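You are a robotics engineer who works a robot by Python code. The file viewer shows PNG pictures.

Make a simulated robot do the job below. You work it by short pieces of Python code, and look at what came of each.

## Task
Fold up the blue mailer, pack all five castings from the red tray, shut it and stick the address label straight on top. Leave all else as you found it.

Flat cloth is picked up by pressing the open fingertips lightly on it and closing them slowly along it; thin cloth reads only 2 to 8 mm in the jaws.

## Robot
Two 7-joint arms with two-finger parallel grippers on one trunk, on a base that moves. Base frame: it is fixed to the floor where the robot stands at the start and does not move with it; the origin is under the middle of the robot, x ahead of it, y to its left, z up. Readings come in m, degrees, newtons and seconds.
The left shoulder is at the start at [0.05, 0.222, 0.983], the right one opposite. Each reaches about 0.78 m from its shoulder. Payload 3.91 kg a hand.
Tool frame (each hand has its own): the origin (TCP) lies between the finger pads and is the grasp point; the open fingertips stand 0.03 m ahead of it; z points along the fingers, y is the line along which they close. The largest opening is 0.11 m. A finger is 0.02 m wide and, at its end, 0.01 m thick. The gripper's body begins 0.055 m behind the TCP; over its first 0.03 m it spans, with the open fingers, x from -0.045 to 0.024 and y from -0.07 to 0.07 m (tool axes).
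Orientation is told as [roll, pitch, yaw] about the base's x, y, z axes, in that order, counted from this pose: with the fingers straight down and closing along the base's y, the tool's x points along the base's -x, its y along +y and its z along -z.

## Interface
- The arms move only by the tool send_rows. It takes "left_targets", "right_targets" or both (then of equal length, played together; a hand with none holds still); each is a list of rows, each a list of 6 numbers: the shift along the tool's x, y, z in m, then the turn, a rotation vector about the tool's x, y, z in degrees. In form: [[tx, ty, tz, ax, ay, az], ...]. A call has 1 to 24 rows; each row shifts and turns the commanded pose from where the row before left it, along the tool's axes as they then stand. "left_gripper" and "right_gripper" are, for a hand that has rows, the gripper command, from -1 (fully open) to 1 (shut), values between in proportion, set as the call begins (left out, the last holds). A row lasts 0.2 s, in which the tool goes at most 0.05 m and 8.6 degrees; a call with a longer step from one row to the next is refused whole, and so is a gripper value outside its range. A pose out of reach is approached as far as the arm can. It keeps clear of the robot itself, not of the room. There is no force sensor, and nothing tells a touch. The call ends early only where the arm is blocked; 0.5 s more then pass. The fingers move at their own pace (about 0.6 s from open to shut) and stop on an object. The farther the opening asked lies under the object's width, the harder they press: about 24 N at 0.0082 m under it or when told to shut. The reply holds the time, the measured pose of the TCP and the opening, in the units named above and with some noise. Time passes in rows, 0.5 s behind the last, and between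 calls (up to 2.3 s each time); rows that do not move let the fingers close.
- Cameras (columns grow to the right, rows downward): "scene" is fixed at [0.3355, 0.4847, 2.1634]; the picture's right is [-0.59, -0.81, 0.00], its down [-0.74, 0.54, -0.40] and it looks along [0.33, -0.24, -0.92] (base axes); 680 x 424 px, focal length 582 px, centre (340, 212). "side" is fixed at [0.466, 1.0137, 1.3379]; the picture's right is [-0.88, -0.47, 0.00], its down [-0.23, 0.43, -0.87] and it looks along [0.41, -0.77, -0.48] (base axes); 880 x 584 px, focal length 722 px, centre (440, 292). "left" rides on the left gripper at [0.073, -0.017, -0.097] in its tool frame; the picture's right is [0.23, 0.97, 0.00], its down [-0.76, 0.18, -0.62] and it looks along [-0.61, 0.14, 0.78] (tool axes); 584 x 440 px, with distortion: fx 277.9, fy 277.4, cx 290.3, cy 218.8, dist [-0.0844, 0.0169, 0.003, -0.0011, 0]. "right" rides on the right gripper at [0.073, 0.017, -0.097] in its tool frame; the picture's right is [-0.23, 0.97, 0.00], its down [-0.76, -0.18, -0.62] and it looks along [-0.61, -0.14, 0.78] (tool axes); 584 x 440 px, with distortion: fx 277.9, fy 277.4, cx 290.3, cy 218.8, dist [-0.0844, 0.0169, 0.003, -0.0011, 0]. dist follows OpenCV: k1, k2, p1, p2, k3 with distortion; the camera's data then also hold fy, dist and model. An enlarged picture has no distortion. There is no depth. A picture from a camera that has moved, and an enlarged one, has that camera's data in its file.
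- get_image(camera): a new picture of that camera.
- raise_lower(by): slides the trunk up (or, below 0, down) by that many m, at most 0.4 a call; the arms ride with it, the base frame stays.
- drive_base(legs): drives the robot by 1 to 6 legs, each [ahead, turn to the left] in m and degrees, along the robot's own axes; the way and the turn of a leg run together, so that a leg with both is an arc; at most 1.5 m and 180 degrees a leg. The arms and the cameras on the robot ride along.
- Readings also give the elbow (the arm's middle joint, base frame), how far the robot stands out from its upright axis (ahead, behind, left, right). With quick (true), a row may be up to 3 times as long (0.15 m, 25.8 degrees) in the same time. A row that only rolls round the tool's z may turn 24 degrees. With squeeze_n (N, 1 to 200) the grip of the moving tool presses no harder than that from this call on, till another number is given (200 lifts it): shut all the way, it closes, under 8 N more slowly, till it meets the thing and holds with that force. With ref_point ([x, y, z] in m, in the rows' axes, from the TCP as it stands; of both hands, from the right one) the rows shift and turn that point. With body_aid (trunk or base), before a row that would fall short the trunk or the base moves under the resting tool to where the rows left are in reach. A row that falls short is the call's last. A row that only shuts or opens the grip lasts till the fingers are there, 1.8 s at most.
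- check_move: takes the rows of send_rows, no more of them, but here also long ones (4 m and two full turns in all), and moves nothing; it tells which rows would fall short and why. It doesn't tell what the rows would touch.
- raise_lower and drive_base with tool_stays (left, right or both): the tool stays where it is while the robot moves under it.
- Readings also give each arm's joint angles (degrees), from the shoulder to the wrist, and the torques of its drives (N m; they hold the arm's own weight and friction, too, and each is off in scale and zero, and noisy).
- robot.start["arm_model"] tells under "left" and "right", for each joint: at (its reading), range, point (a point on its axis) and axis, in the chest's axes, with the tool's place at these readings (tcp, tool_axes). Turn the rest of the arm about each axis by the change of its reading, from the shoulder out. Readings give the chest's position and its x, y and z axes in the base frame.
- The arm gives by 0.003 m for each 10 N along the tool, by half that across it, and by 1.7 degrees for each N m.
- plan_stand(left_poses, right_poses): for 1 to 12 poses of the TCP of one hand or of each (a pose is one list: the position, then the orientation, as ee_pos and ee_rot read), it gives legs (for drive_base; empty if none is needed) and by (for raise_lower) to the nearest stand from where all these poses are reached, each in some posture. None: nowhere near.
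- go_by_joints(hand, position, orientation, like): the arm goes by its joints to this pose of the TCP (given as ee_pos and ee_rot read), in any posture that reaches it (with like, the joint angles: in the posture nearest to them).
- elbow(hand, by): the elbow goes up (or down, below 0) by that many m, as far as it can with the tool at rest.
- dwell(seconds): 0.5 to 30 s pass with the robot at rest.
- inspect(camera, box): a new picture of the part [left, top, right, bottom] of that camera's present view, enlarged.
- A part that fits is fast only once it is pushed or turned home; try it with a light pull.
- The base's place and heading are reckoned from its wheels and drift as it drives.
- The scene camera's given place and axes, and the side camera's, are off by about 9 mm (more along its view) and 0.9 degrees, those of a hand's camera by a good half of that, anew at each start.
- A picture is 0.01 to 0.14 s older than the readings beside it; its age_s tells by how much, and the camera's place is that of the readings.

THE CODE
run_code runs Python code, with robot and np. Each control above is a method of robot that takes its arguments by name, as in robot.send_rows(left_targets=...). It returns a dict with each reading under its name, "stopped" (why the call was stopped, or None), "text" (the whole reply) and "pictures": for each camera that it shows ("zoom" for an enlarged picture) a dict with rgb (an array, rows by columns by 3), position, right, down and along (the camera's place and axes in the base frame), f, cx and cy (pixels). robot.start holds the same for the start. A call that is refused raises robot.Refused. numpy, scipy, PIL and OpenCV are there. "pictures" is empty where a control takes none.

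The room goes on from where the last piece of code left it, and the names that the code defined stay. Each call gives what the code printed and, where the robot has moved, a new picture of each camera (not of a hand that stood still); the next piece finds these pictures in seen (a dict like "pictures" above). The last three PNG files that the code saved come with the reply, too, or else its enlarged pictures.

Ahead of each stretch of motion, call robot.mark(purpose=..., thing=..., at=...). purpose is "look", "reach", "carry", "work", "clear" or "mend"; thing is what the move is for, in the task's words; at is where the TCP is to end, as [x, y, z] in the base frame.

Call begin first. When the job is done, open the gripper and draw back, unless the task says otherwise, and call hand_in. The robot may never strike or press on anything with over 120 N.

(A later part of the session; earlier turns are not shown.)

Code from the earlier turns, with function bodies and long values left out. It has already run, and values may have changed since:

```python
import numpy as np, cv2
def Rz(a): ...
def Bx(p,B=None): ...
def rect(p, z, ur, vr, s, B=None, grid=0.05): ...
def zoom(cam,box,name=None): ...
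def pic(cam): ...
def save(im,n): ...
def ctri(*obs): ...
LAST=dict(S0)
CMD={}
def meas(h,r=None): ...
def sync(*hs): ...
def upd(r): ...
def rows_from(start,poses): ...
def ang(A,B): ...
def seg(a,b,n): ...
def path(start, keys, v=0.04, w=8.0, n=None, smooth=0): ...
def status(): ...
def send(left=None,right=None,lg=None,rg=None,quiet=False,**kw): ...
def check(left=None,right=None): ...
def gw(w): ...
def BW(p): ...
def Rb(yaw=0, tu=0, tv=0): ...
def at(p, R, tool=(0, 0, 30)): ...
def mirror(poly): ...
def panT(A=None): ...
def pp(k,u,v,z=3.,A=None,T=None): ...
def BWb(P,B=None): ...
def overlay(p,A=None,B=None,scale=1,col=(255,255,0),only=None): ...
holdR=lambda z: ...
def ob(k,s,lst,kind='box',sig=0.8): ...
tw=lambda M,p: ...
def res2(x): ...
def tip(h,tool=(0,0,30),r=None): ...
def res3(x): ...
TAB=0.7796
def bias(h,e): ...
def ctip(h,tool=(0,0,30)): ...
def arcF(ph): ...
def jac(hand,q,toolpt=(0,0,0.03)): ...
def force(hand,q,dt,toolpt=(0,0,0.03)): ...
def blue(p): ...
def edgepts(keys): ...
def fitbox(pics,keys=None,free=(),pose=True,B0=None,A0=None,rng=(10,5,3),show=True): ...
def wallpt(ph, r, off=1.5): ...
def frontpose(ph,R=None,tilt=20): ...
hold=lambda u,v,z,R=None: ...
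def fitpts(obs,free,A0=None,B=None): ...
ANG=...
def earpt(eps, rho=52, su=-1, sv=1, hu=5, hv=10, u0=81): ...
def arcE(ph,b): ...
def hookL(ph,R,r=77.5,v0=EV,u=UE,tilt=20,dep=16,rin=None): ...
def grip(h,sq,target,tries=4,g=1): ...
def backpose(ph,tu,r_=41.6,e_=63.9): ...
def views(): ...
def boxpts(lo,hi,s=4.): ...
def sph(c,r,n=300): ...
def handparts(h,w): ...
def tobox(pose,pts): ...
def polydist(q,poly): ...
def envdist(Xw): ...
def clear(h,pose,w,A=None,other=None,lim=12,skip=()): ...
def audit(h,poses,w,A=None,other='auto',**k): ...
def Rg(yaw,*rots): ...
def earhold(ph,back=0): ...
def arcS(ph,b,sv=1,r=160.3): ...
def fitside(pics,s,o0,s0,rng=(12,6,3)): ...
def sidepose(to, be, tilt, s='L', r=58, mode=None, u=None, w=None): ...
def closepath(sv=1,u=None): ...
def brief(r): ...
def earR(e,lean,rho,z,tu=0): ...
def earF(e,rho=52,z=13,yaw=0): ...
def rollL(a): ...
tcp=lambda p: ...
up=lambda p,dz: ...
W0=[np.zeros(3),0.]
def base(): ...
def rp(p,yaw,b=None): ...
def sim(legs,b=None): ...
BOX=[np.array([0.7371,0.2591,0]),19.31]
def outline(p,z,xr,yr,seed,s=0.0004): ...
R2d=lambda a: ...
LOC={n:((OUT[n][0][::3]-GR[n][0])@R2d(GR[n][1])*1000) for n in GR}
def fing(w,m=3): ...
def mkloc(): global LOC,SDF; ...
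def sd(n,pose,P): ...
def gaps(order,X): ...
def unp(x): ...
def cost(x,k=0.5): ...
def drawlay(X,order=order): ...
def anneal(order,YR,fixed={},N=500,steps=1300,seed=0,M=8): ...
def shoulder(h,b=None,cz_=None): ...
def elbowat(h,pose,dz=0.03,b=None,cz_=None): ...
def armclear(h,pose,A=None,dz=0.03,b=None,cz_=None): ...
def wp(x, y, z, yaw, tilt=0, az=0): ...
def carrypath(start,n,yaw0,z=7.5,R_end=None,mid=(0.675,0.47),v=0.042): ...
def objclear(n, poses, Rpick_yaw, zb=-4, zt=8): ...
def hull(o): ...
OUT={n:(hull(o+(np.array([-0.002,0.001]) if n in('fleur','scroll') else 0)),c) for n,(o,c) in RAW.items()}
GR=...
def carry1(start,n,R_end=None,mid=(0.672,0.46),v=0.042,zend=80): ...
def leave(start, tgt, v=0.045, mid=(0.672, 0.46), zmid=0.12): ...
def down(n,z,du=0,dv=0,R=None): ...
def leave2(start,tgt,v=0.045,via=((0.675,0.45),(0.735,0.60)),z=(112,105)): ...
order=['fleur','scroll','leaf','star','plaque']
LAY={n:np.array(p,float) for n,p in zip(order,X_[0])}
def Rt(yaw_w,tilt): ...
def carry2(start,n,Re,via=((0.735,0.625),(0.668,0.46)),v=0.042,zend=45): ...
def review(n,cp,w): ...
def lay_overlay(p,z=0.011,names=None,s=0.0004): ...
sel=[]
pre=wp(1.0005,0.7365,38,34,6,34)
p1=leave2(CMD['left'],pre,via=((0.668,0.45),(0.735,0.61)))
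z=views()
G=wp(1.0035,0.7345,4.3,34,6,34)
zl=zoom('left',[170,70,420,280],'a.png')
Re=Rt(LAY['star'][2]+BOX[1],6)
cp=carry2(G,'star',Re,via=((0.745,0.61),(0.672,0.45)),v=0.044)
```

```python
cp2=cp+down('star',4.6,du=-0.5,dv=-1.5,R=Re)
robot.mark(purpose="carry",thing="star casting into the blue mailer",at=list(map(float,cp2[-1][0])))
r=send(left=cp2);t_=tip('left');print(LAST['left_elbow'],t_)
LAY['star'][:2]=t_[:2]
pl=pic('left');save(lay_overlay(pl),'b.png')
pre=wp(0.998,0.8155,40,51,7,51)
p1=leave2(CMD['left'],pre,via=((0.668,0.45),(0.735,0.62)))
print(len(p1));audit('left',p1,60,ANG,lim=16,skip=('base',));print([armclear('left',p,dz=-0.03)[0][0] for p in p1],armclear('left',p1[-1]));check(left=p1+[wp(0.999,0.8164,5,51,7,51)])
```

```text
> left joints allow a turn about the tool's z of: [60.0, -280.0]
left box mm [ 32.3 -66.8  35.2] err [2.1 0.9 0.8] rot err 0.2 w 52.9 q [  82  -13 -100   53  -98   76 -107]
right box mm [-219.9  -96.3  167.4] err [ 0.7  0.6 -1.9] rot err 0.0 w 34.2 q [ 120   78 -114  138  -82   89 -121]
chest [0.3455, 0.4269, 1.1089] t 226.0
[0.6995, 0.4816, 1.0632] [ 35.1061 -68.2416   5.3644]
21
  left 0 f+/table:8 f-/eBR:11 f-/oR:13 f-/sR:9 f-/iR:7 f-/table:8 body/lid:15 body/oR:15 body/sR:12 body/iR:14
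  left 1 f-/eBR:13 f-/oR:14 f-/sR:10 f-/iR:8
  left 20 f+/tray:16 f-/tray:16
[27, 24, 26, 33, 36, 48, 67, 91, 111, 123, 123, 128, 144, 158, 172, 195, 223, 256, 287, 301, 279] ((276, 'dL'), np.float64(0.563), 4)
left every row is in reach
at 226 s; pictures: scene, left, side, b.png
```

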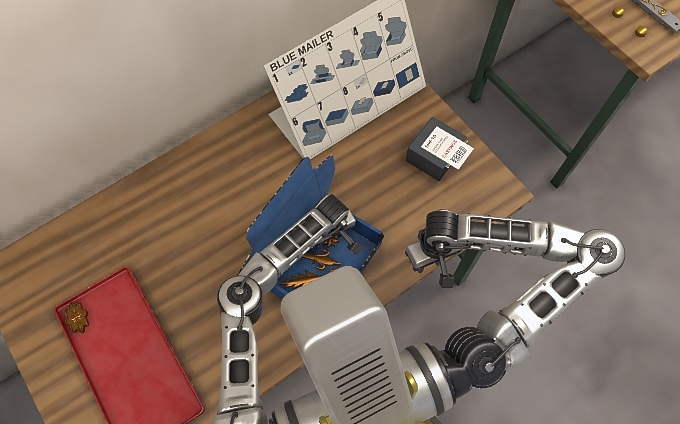

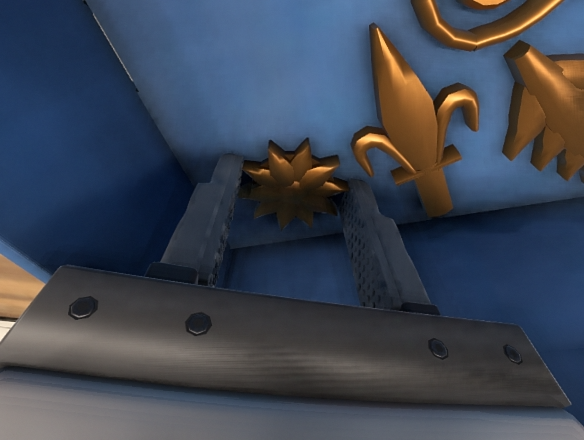

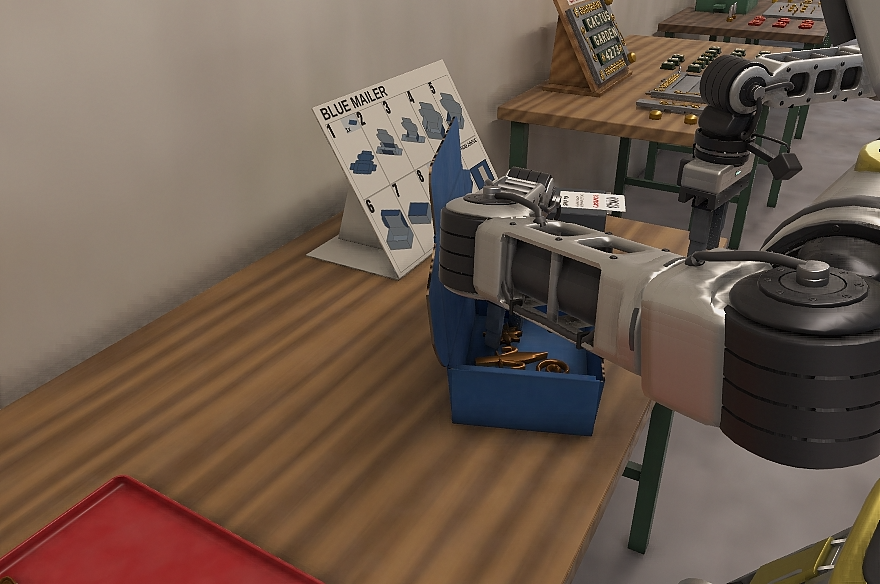

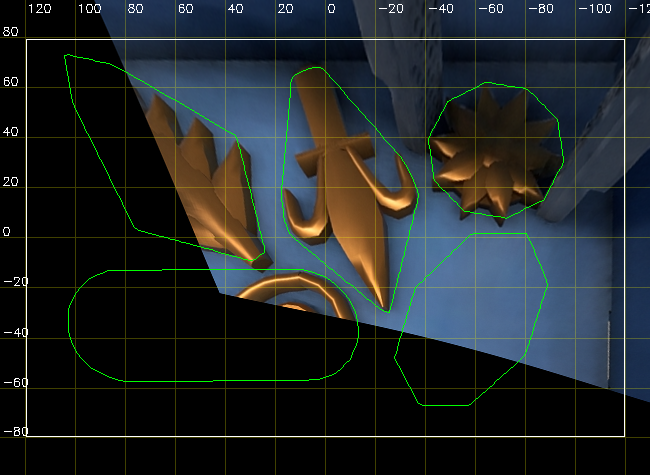

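```python
robot.mark(purpose="reach",thing="oval plaque casting",at=list(map(float,wp(0.999,0.8164,5,51,7,51)[0])))
r=send(left=p1,lg=gw(60));print(meas('left')[0]+meas('left')[1][:,2]*0.03)
pl=pic('left');zl=zoom('left',[150,50,450,280]);save(zl['rgb'],'b.png')
def fing_overlay(p,z,c,yaw,w,xr,yr,s=0.0002):
    im=rect(p,TAB+z,xr,yr,s,W0,grid=0.01)
    for sg in(1,-1):
        P=np.array([(-10,sg*w/2),(10,sg*w/2),(10,sg*(w/2+10)),(-10,sg*(w/2+10))])@R2d(yaw).T/1000+c
        cv2.polylines(im,[np.round(np.stack([yr[1]-P[:,1],xr[1]-P[:,0]],1)/s).astype(np.int32)],True,(0,255,0))
    return im
save(fing_overlay(zl,0.014,(0.999,0.8164),51,76,(0.93,1.07),(0.75,0.88)),'a.png')
```

```text
> left joints allow a turn about the tool's z of: [40.0, -290.0]
left box mm [428.7 438.4  70.1] err [1.6 1.5 0.3] rot err 0.2 w 59.9 q [  84   49  -99   38  -88   75 -126]
right box mm [-220.   -96.2  167.4] err [ 0.7  0.7 -1.9] rot err 0.0 w 34.2 q [ 121   78 -116  138  -83   88 -121]
chest [0.3454, 0.428, 1.1128] t 230.8
[0.9989 0.8175 0.8199]
at 231 s; pictures: scene, left, side, b.png, a.png
```

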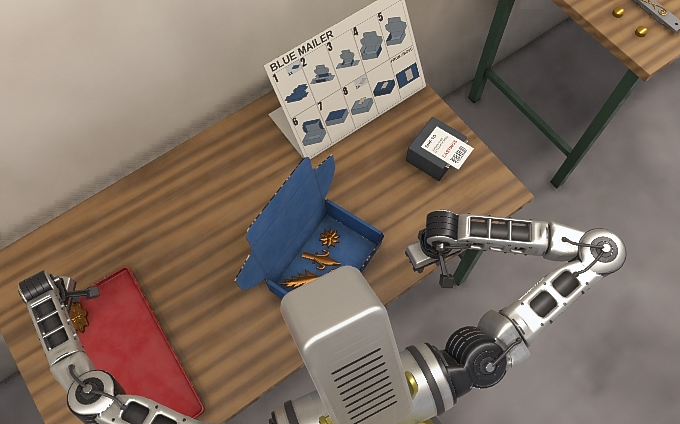

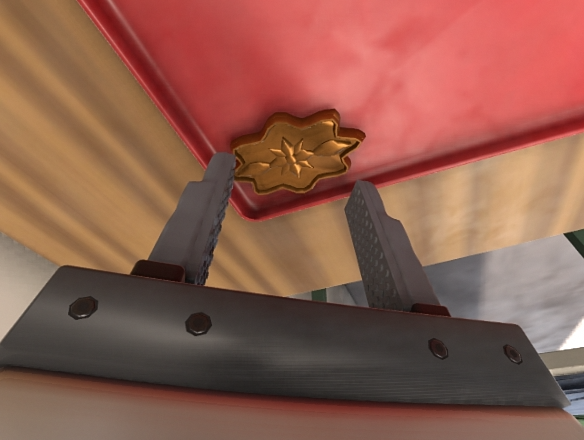

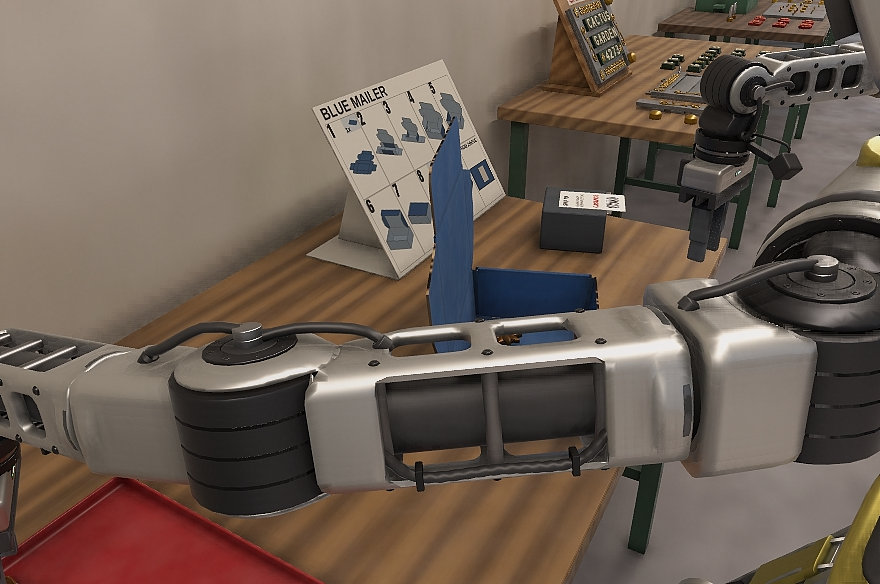

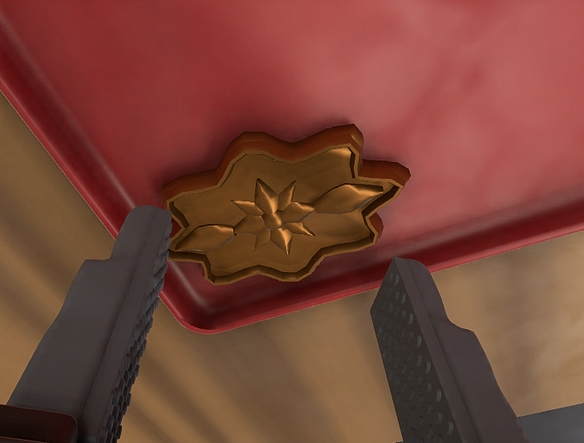

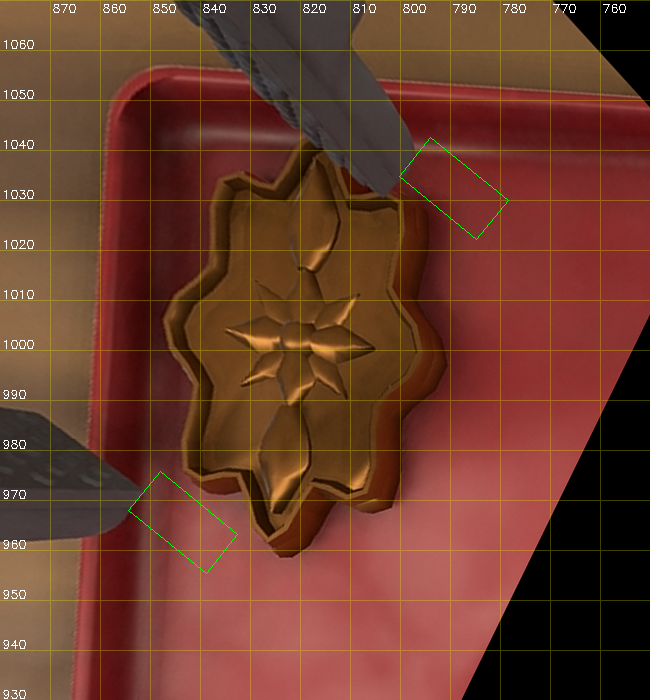

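```python
G=wp(0.9987,0.8156,4.4,51,7,51)
r=send(left=[wp(0.9985,0.8156,26,51,7,51),wp(0.9987,0.8156,15,51,7,51),wp(0.9987,0.8156,7.5,51,7,51),G],lg=gw(76),quiet=True);zt_=tip('left')[2];print(zt_,meas('left')[0]+meas('left')[1][:,2]*0.03)
assert zt_<8
r=send(left=[G],lg=1,squeeze_n=200);print(tip('left')[2])
zl=zoom('left',[170,70,420,280],'a.png')
Re=Rt(LAY['plaque'][2]+BOX[1],7)
cp=carry2(G,'plaque',Re,via=((0.745,0.63),(0.668,0.45)),v=0.044);review('plaque',cp+down('plaque',4.8,R=Re),68)
```

```text
5.723796858684849 [1.0015 0.8174 0.7853]
  > left joints allow a turn about the tool's z of: [40.0, -300.0]
left box mm [431.  437.5  35.5] err [3.2 0.7 1.3] rot err 0.2 w 74.7 q [  80   46  -98   33  -87   72 -128]
right box mm [-220.   -96.2  167.5] err [ 0.7  0.7 -1.8] rot err 0.0 w 34.2 q [ 121   78 -116  138  -83   88 -121]
chest [0.3454, 0.428, 1.1128] t 232.7
5.723796858684849
24
  left 15 cam/other body:37
  left 16 cam/other body:35
  left 17 f+/F:19 f-/sR:19 f-/iR:18 cam/other body:32
  left 18 f+/F:14 f-/eFR:13 f-/oR:16 f-/sR:11 f-/iR:10
  left 19 f+/F:11 f-/eFR:11 f-/oR:13 f-/sR:8 f-/iR:8
  left 20 f+/F:9 f+/table:9 f-/eFR:9 f-/oR:12 f-/sR:7 f-/iR:6 f-/table:9 body/F:12 body/eFR:13 body/oR:11 body/sR:10 body/iR:11
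  left 21 f+/F:8 f+/table:4 f-/eFR:9 f-/oR:11 f-/sR:7 f-/iR:5 f-/table:4 body/F:7 body/eFR:8 body/oR:6 body/sR:5 body/iR:6
casting [417, 392, 353, 315, 277, 240, 204, 173, 146, 109, 75, 52, 46, 45, 33, 34, 49, 45, 38, 16, 14, 14, 13, 12]
arm [272, 293, 296, 275, 242, 211, 185, 165, 151, 133, 122, 122, 120, 107, 86, 67, 53, 47, 52, 61, 61, 62, 64, 65]
left every row is in reach
at 233 s; pictures: scene, left, side, a.png
```

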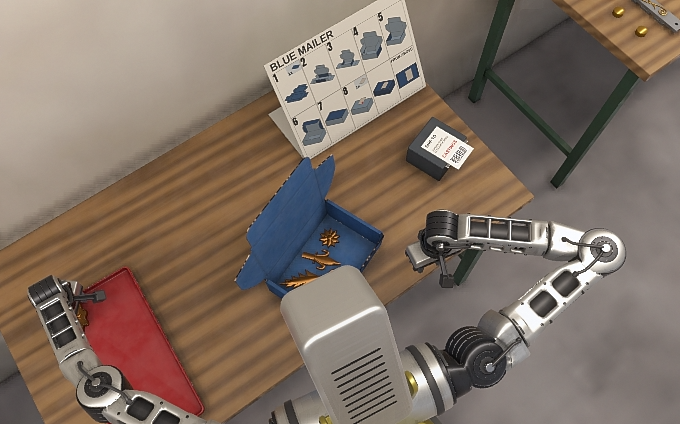

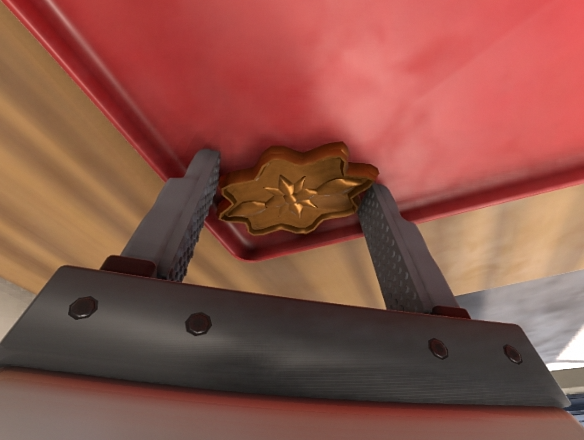

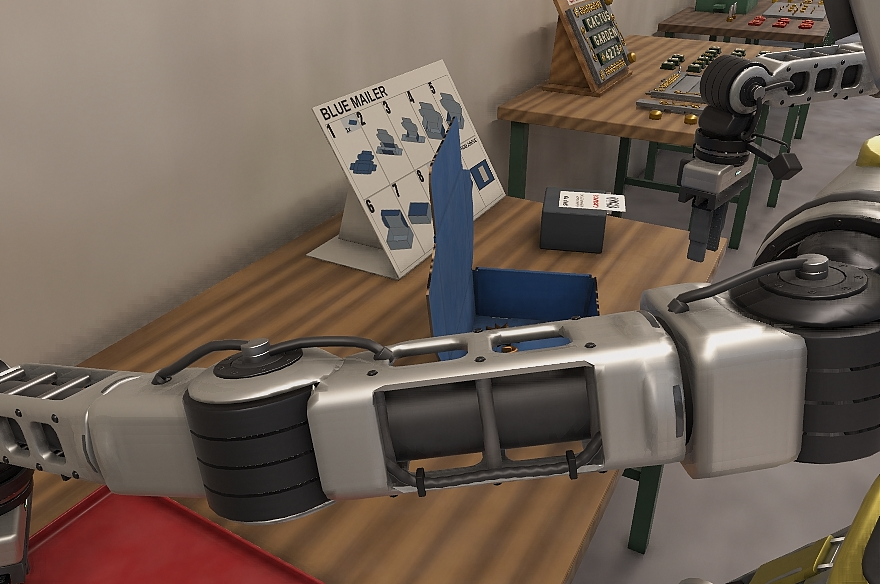

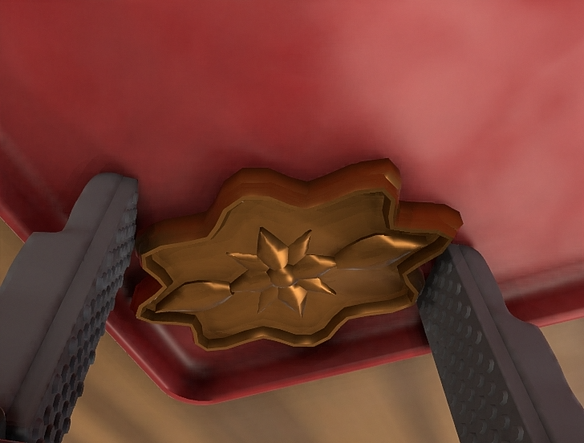

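```python
r=robot.get_image(camera='left');print(r['text'][:400]);upd(r) if 'left_width' in r else None
c_=(meas('left')[0]+meas('left')[1][:,2]*0.03)[:2]
save(fing_overlay(zl,0.014,c_,51,LAST['left_width']*1000,(0.94,1.06),(0.765,0.875),s=0.00015),'a.png')
z1=zoom('left',[330,140,410,220]);z2=zoom('left',[180,140,260,220]);save(np.hstack([z2['rgb'],z1['rgb']]),'b.png')
```

```text
taken
at 233 s; pictures: a.png, b.png
```

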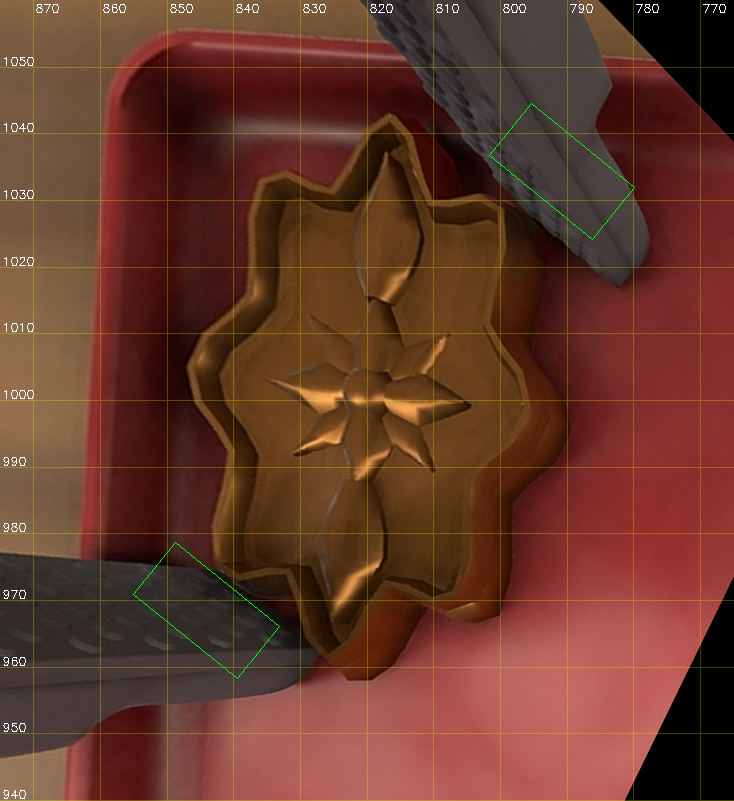

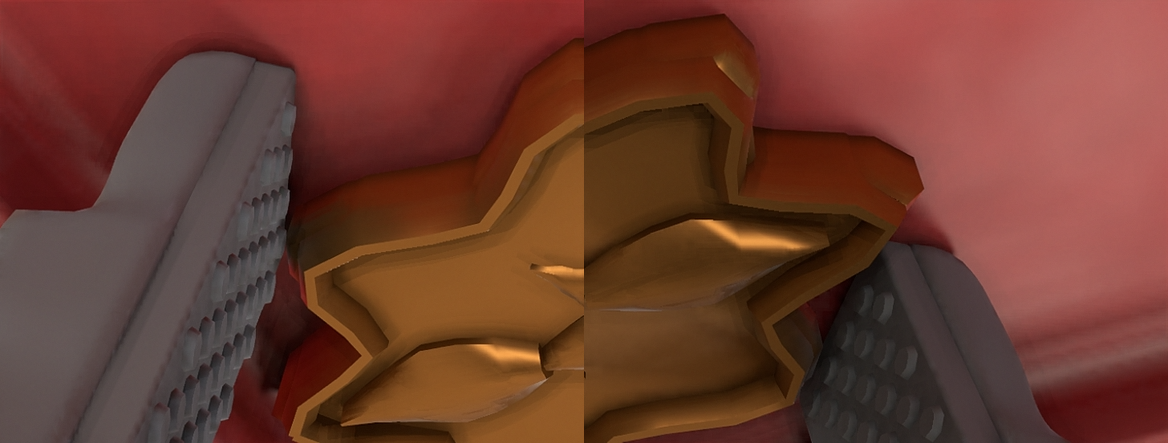

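```python
pq=np.array([(1043,816.5),(1034,832),(1033,836),(1005,847),(976,843),(961.5,825.5),(970,805),(1000,795.5),(1029,799)])/1000
c0=pq.mean(0);pq2=np.vstack([pq+0.0022*np.array([np.cos(a),np.sin(a)]) for a in np.radians(np.arange(0,360,30))])
OUT['plaque']=(hull(pq2),c0);GR['plaque']=(tuple(c_),51.,74.7);mkloc()
def rep(x,w=80):
    X=dict(LAY,plaque=np.array(x,float));Rm=R2d(x[2]).T;P=LOC['plaque']@Rm+x[:2];F=np.array([(a,s*b) for s in(1,-1) for a in np.linspace(-10,10,5) for b in(w/2,w/2+5,w/2+10)])@Rm+x[:2]
    g={'front':P[:,0].min()+79.5-6,'side':119.8+P[:,1].min()-12}
    for m in order[:4]: g[m]=min(sd(m,X[m],P).min(),sd(m,X[m],F).min()+1)
    up_=np.array([(a,s*b) for a,b in((-14-10,w/2+15),(14-6,w/2+15)) for s in(1,-1)])@Rm+x[:2]
    g['fF']=min(up_[:,0].min()+86,F[:,0].min()+79.5);g['fR']=119.8+up_[:,1].min()
    return g
best=sorted(((min(rep(np.array(x)).values()),x) for x in [(u,v,y) for u in range(-46,-24,2) for v in range(-74,-50,2) for y in range(-70,75,4)]),reverse=True)
for b in best[:5]: print(b[1],{k:round(float(v),1) for k,v in rep(np.array(b[1])).items()})
LAY['plaque']=np.array(best[0][1],float);save(drawlay(LAY,order),'a.png')
```

```text
(-34, -58, 30) {'front': 3.0, 'side': 20.7, 'fleur': 1.1, 'scroll': 2.3, 'leaf': 55.7, 'star': 1.6, 'fF': 3.7, 'fR': 2.2}
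(-36, -58, 30) {'front': 1.0, 'side': 20.7, 'fleur': 1.6, 'scroll': 3.3, 'leaf': 56.3, 'star': 3.5, 'fF': 1.7, 'fR': 2.2}
(-34, -60, 34) {'front': 1.6, 'side': 20.1, 'fleur': 2.7, 'scroll': 6.8, 'leaf': 57.3, 'star': 0.6, 'fF': 1.3, 'fR': 0.8}
(-42, -64, -2) {'front': 0.7, 'side': 7.9, 'fleur': 1.5, 'scroll': 2.1, 'leaf': 46.9, 'star': 15.1, 'fF': 18.1, 'fR': 0.6}
(-34, -58, 34) {'front': 1.6, 'side': 22.1, 'fleur': 0.7, 'scroll': 5.1, 'leaf': 55.4, 'star': 0.3, 'fF': 1.3, 'fR': 2.8}
at 233 s; pictures: a.png
```

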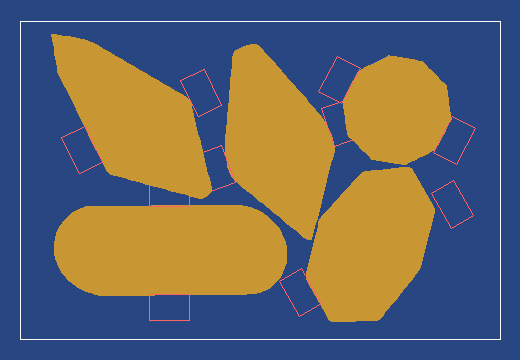

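```python
LAY['plaque']=np.array([-35.,-58.5,30.]);Re=Rt(30+BOX[1],7)
cp=carry2(G,'plaque',Re,via=((0.745,0.63),(0.668,0.45)),v=0.044)
cp=cp[:-2]+[at((-36,-57,74),Re),at((-36,-58.5,45),Re),at((-36,-59,25),Re)]
review('plaque',cp,75)
robot.mark(purpose="carry",thing="oval plaque casting into the blue mailer",at=list(map(float,at((-35,-58.5,4.8),Re)[0])))
r=send(left=cp);t_=tip('left');print(LAST['left_elbow'],t_)
LAY['plaque'][:2]=t_[:2]
pl=pic('left');save(lay_overlay(pl,z=0.012,s=0.0003),'b.png');save(overlay(pl,scale=1.5),'a.png')
```

```text
22
  left 16 cam/other body:39
  left 17 f+/F:18 f-/eFR:20 f-/sR:18 f-/iR:16
  left 18 f+/F:13 f-/eFR:13 f-/oR:15 f-/sR:11 f-/iR:9
  left 19 f+/F:9 f-/eFR:11 f-/oR:12 f-/sR:7 f-/iR:7
casting [413, 387, 349, 311, 274, 238, 203, 172, 145, 108, 75, 53, 47, 45, 33, 33, 45, 41, 35, 14, 11, 9]
arm [272, 293, 296, 275, 242, 211, 185, 165, 151, 132, 121, 121, 118, 107, 85, 66, 53, 47, 51, 58, 60, 62]
left every row is in reach
  > left joints allow a turn about the tool's z of: [130.0, -210.0]
left box mm [-40.1 -60.8  57.4] err [-0.9  0.1  2.6] rot err 0.4 w 74.7 q [  84  -19 -102   57  -94   84  -40]
right box mm [-219.9  -96.2  167.5] err [ 0.8  0.7 -1.8] rot err 0.0 w 34.2 q [ 118   78 -114  138  -83   88 -121]
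chest [0.3455, 0.428, 1.1128] t 237.6
[0.6817, 0.4534, 1.0809] [-36.7323 -58.8978  27.6432]
at 238 s; pictures: scene, left, side, b.png, a.png
```

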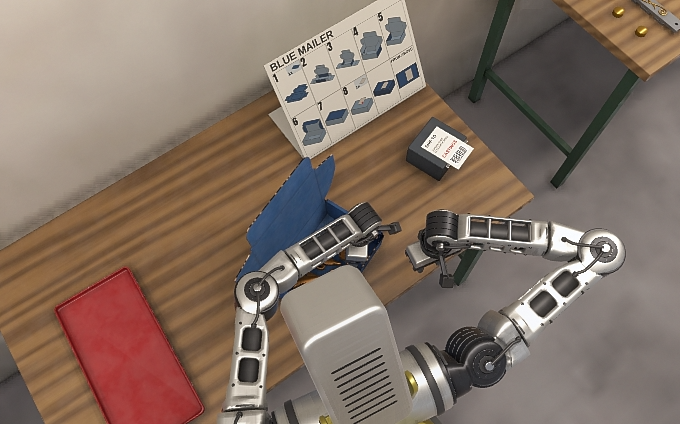

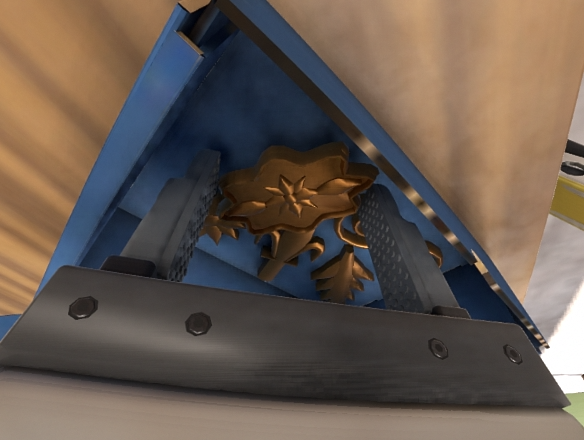

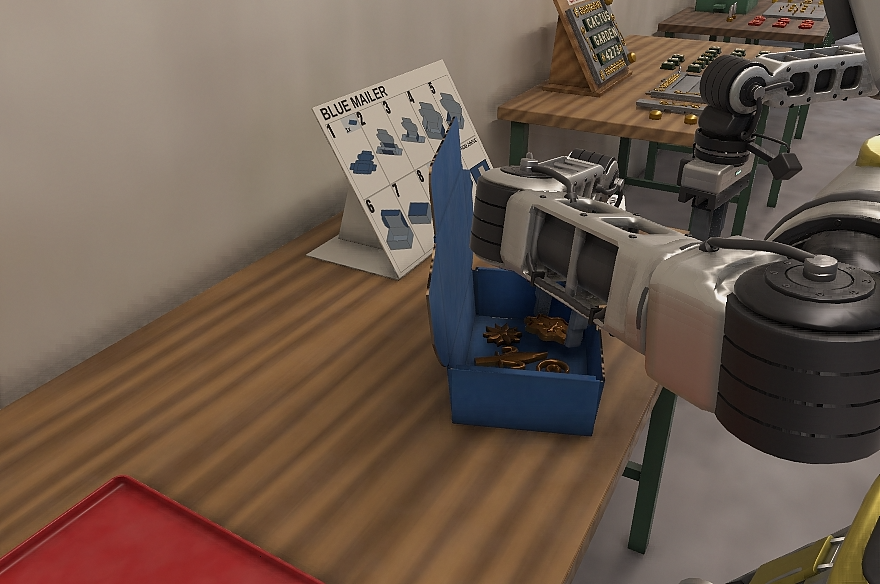

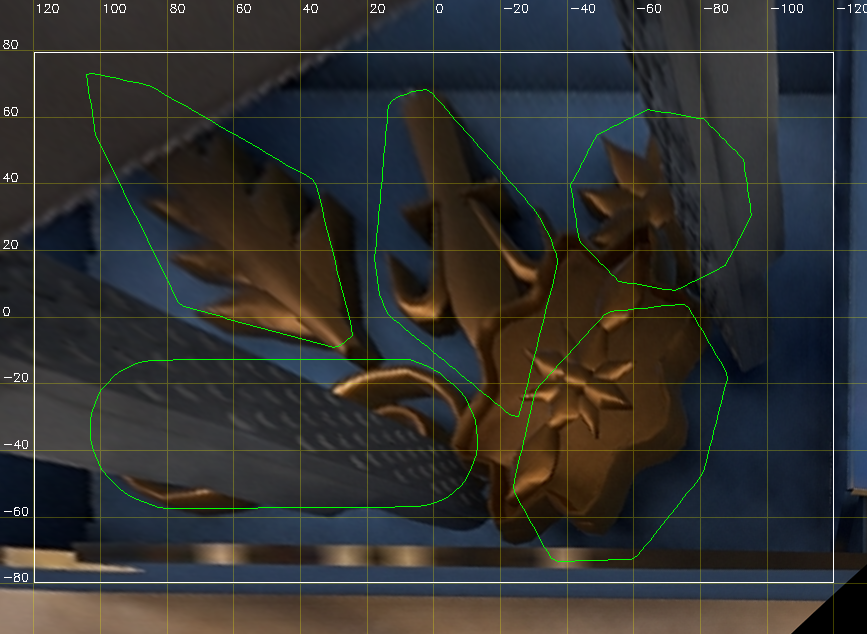

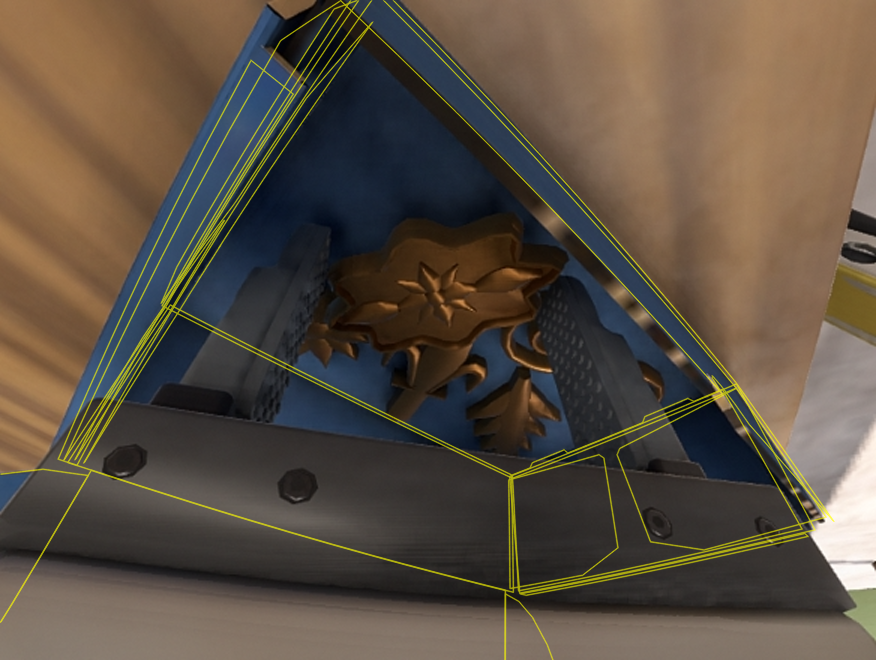

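```python
r=send(left=[at((-35.3,-60,16),Re),at((-35.3,-60,9),Re),at((-35.3,-60,4.6),Re)]);t_=tip('left');print(t_)
LAY['plaque'][:2]=t_[:2]
pl=pic('left');save(lay_overlay(pl,z=0.012,s=0.0003),'b.png');zoom('side',[455,290,615,396],'a.png');
```

```text
> left joints allow a turn about the tool's z of: [130.0, -210.0]
left box mm [-38.3 -62.4  36.9] err [ 0.2 -0.5  2.5] rot err 0.3 w 74.7 q [  82  -20 -104   54  -95   82  -41]
right box mm [-220.   -96.3  167.4] err [ 0.6  0.6 -1.9] rot err 0.0 w 34.2 q [ 118   78 -114  138  -83   88 -121]
chest [0.3455, 0.4279, 1.1127] t 238.5
[-34.9953 -60.5066   7.1366]
at 239 s; pictures: scene, left, side, b.png, a.png
```

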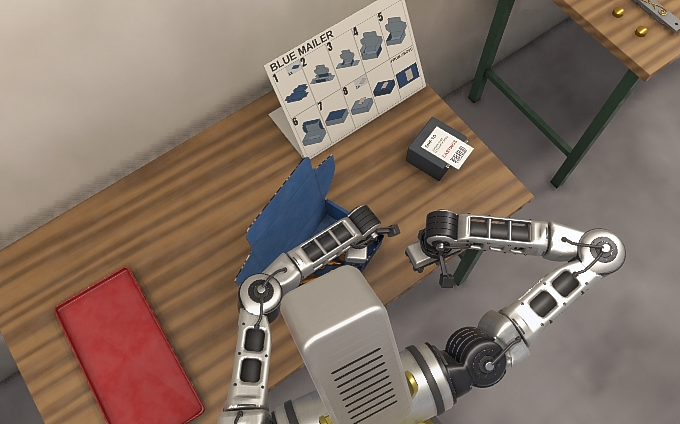

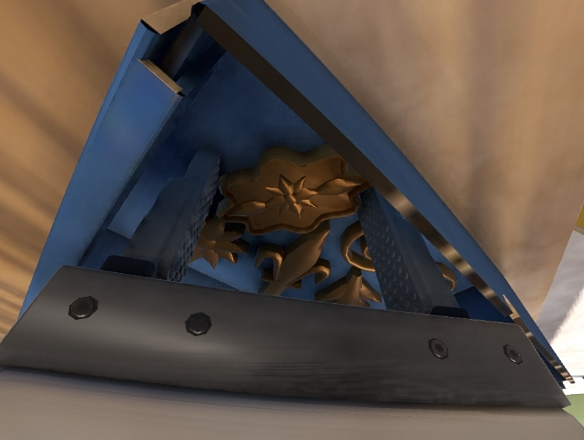

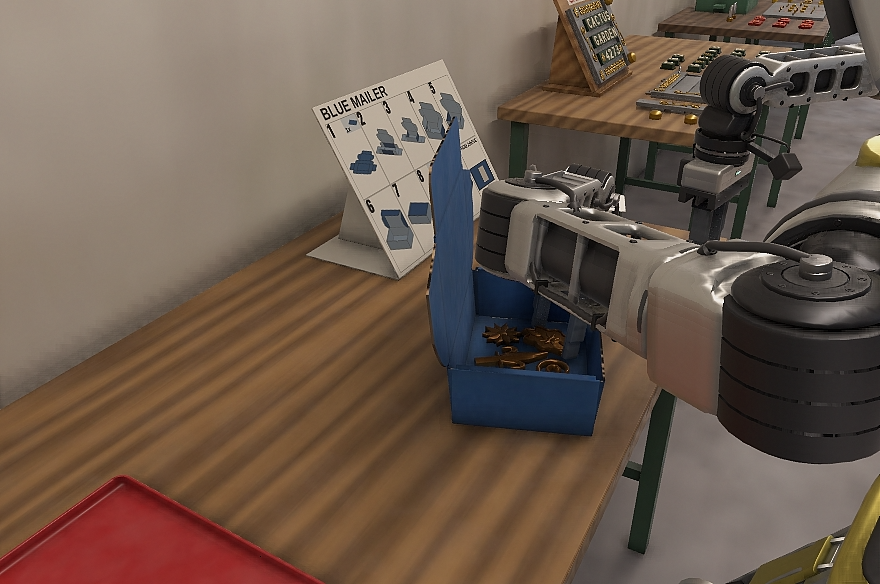

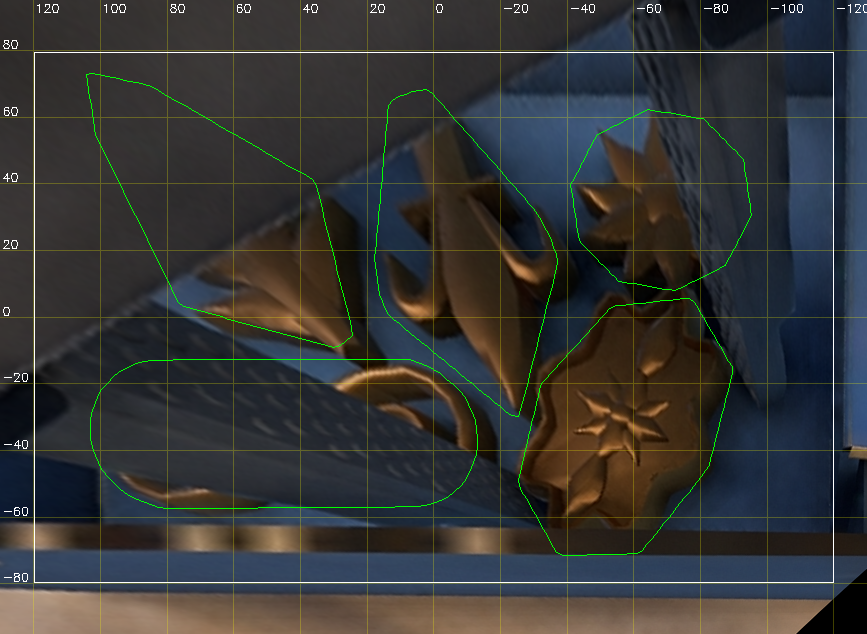

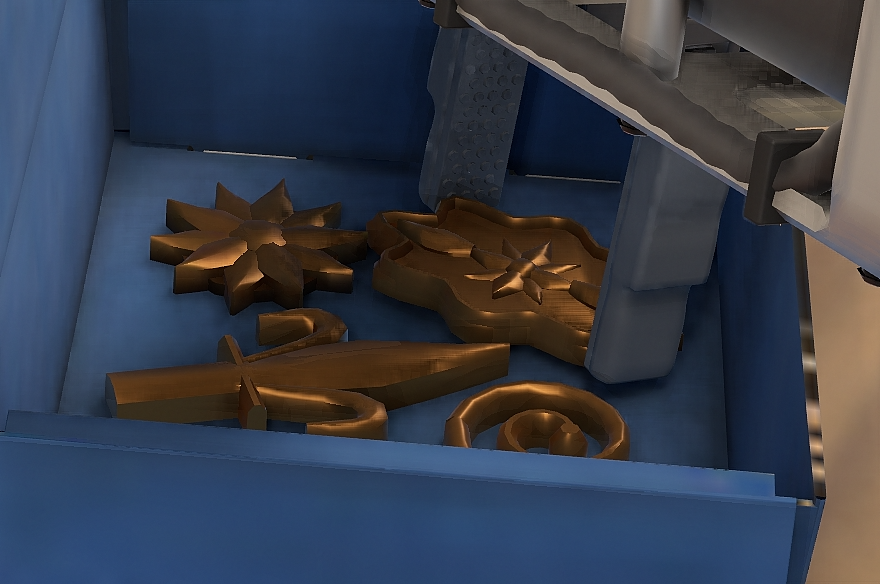

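```python
def boxpose(M,p,Rl):
    # pose whose fingertip centre is at panel point p, with tool axes Rl given in the flat panel's axes
    R=Rz(BOX[1])@M[:3,:3]@Rl;return (BW((M@[*p,1])[:3])-R[:,2]*0.03,R)
def dustpose(s,A,back=0,gam=35,sd_=(106,42),dn=0):
    sv=1 if s=='L' else -1;g=np.radians(gam);ax=np.array([np.cos(g),sv*np.sin(g),0]);x=np.array([np.sin(g),-sv*np.cos(g),0]);z=-ax
    return boxpose(panT(A)['d'+s],np.array([159+sd_[0],sv*(116.5+sd_[1]),1.5+dn])+back*ax,np.stack([x,np.cross(z,x),z],1))
def tuckpose(A,back=0,r=43,vt=94,dn=0):
    x=np.array([-1.,0,0]);z=np.array([0,-1.,0])
    return boxpose(panT(A)['tuck'],np.array([317+r,vt+back,1.5+dn]),np.stack([x,np.cross(z,x),z],1))
def AA(el=None,d=0,t=0,**k):
    A=dict(ANG,dL=d,dR=d,tuck=t,**k)
    if el is not None: A['lid']=180-A['B']-el
    return A
STB=(BW((-470,0,0))*[1,1,0],BOX[1]);print(STB)
seq=[AA(),AA(d=50),AA(d=100),AA(75,100),AA(55,98),AA(36,92)]
for A in seq:
    L,R_=dustpose('L',A),dustpose('R',A);wl_=((Bx(L[0]-L[1][:,2]*0.19)-[0,0,TAB])*1000).round()
    print('lid %.0f d %.0f'%(A['lid'],A['dL']),tcp(L),'wrist',wl_,armclear('left',L,A,b=STB),[x for x in clear('left',L,3,A,(R_,3),lim=20) if x[1]!='dL'])
for A in [AA(55,90,0),AA(50,90,40),AA(42,90,80),AA(32,90,99),AA(26,90,99),AA(21,90,96)]:
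    L=tuckpose(A);print('lid %.0f t %.0f'%(A['lid'],A['tuck']),tcp(L),'tuck tip',pp('tuck',389,0,0,A).round(),armclear('left',L,A,b=STB),[x for x in clear('left',L,3,A,None,lim=12) if x[1]!='tuck'])
```

```text
(array([0.2935, 0.1037, 0.    ]), 19.31)
lid -0 d 0 [ 99.9 175.7 209.2] wrist [114. 285. 364.] ((147, 'dL'), np.float64(0.539), 2) []
lid -0 d 50 [ 54.7 154.6 213.4] wrist [-14. 225. 376.] ((145, 'tuck'), np.float64(0.408), -27) []
lid -0 d 100 [ 41.8 106.2 214.6] wrist [-51.  87. 379.] ((135, 'tuck'), np.float64(0.396), -50) []
lid 20 d 100 [ -2.3 106.2 190.2] wrist [-146.   87.  313.] ((135, 'tuck'), np.float64(0.306), -67) []
lid 40 d 98 [-35.1 108.3 152.5] wrist [-213.   93.  218.] ((118, 'tuck'), np.float64(0.27), -87) []
lid 59 d 92 [-52.6 114.4 108.1] wrist [-243.  111.  111.] ((68, 'tuck'), np.float64(0.305), -112) [('f+', 'F', 16), ('f+', 'sL', 18), ('f+', 'iL', 18), ('f-', 'F', 15), ('f-', 'eFL', 17), ('f-', 'oL', 15), ('f-', 'sL', 15), ('f-', 'iL', 16), ('body', 'F', 17), ('body', 'eFL', 20)]
lid 40 t 0 [-27.5 124.  243.9] tuck tip [-43.   0. 268.] ((162, 'lid'), np.float64(0.413), -15) []
lid 45 t 40 [-56.1 124.  207.7] tuck tip [-84.   0. 214.] ((162, 'lid'), np.float64(0.396), -19) []
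lid 53 t 80 [-63.5 124.  158.5] tuck tip [-87.   0. 142.] ((159, 'dL'), np.float64(0.407), -20) [('f-', 'dL', 9)]
lid 63 t 99 [-63.  124.  123.3] tuck tip [-76.   0.  97.] ((158, 'dL'), np.float64(0.424), -20) [('f-', 'dL', 0)]
lid 69 t 99 [-66.8 124.  107.3] tuck tip [-77.   0.  80.] ((158, 'dL'), np.float64(0.429), -20) [('f-', 'dL', 0), ('f-', 'sL', 11)]
lid 74 t 96 [-70.8 124.   94.3] tuck tip [-80.   0.  67.] ((158, 'dL'), np.float64(0.433), -21) [('f+', 'F', 8), ('f+', 'eFL', 7), ('f+', 'oL', 4), ('f+', 'sL', 3), ('f+', 'iL', 4), ('f-', 'eFL', 2), ('f-', 'dL', 0), ('f-', 'oL', 0), ('f-', 'sL', 0), ('f-', 'iL', 0)]
at 239 s; pictures: none, as the robot has not moved
```

```python
r=send(left=[at((-35.3,-59.5,2.8),Re)],quiet=True);print(tip('left'))
c_,h_=base();PLr=((0.33,0.27,TAB+0.22),75)
PL=rp(*PLr)
s0=CMD['left']
wl=[up(s0,0.004)]+path(up(s0,0.004),[at((-35,-58,45),Re),at((-34,-52,98),Re),at((-40,20,130),Rt(52,5)),at((-30,180,165),Rt(57,2)),PL],v=0.045,smooth=6)
print(len(wl));audit('left',wl,80,ANG,lim=14,skip=('base',));print([armclear('left',p,dz=-0.03)[0][0] for p in wl]);check(left=wl)
legs=[[-0.253,103.6],[-0.36,0],[0.2228,-70.7]];S=sim(legs);print(S[39],S[79],S[-1])
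for hnd,p,y in(('left',*PLr),('right',(0.29,-0.27,TAB+0.17),0)):
    audit(hnd,[rp(p,y,b) for b in S[::4]],80,ANG,other=None,lim=40)
print([armclear('right',rp((0.29,-0.27,TAB+0.17),0,b),b=b)[0][0] for b in S[::6]])
```

```text
[-33.6122 -58.4795   5.3367]
14
  left 0 f+/F:5 f+/table:6 f-/eFR:5 f-/oR:7 f-/sR:3 f-/iR:1 f-/table:6 body/F:9 body/eFR:10 body/oR:8 body/sR:7 body/iR:8
  left 1 f+/F:13 f-/eFR:12 f-/sR:10 f-/iR:8
[65, 58, 55, 48, 51, 61, 78, 101, 125, 136, 144, 161, 185, 215]
left every row is in reach
(array([0.1729, 0.2937, 0.    ]), 90.00000000000007) (array([ 0.1729, -0.0663,  0.    ]), 90.00000000000007) (array([0.2937, 0.1041, 0.    ]), 19.30000000000014)
[278, 216, 173, 153, 147, 95, 71, 82, 90, 107, 123, 141, 158, 182, 208, 240, 254, 248, 248, 267]
at 239 s; pictures: scene, side
```

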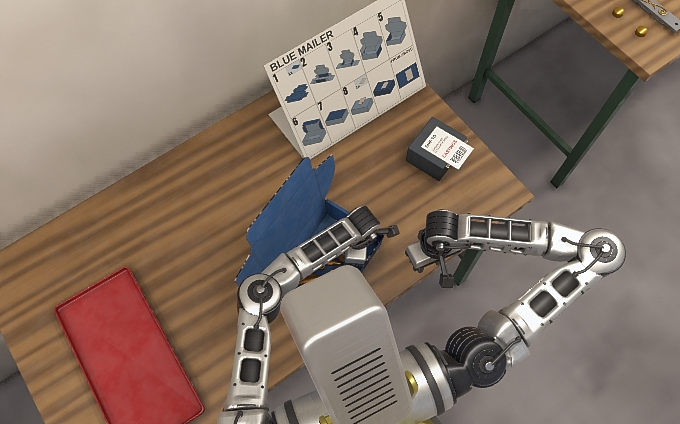

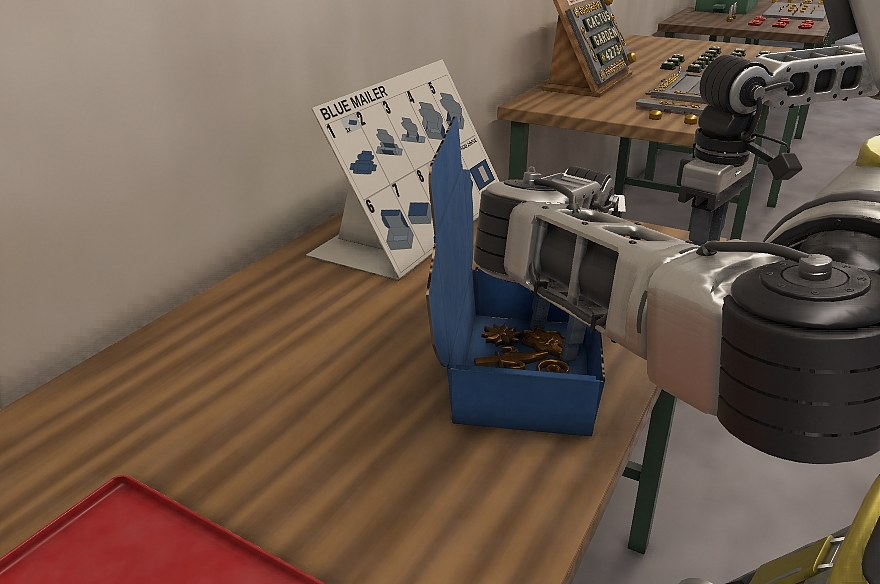

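```python
robot.mark(purpose="clear",thing="oval plaque casting in the blue mailer",at=list(map(float,PL[0])))
r=send(left=wl,lg=gw(80))
print(LAST['left_elbow'],LAST['stands out'])
pl=pic('left');save(lay_overlay(pl,z=0.012,s=0.0003),'b.png');zoom('side',[440,270,620,400],'a.png');
```

```text
> left joints allow a turn about the tool's z of: [120.0, -220.0]
left box mm [112.8 338.1 220.2] err [2.  0.3 0.2] rot err 0.2 w 79.6 q [ 99  72 -82 127 -78 101 -48]
right box mm [-220.   -96.3  167.4] err [ 0.6  0.6 -1.9] rot err 0.0 w 34.2 q [ 119   78 -114  138  -82   89 -121]
chest [0.3451, 0.4277, 1.1099] t 242.4
[0.6191, 0.8742, 1.1311] [0.392, 0.293, 0.562, 0.574]
at 242 s; pictures: scene, left, side, b.png, a.png
```

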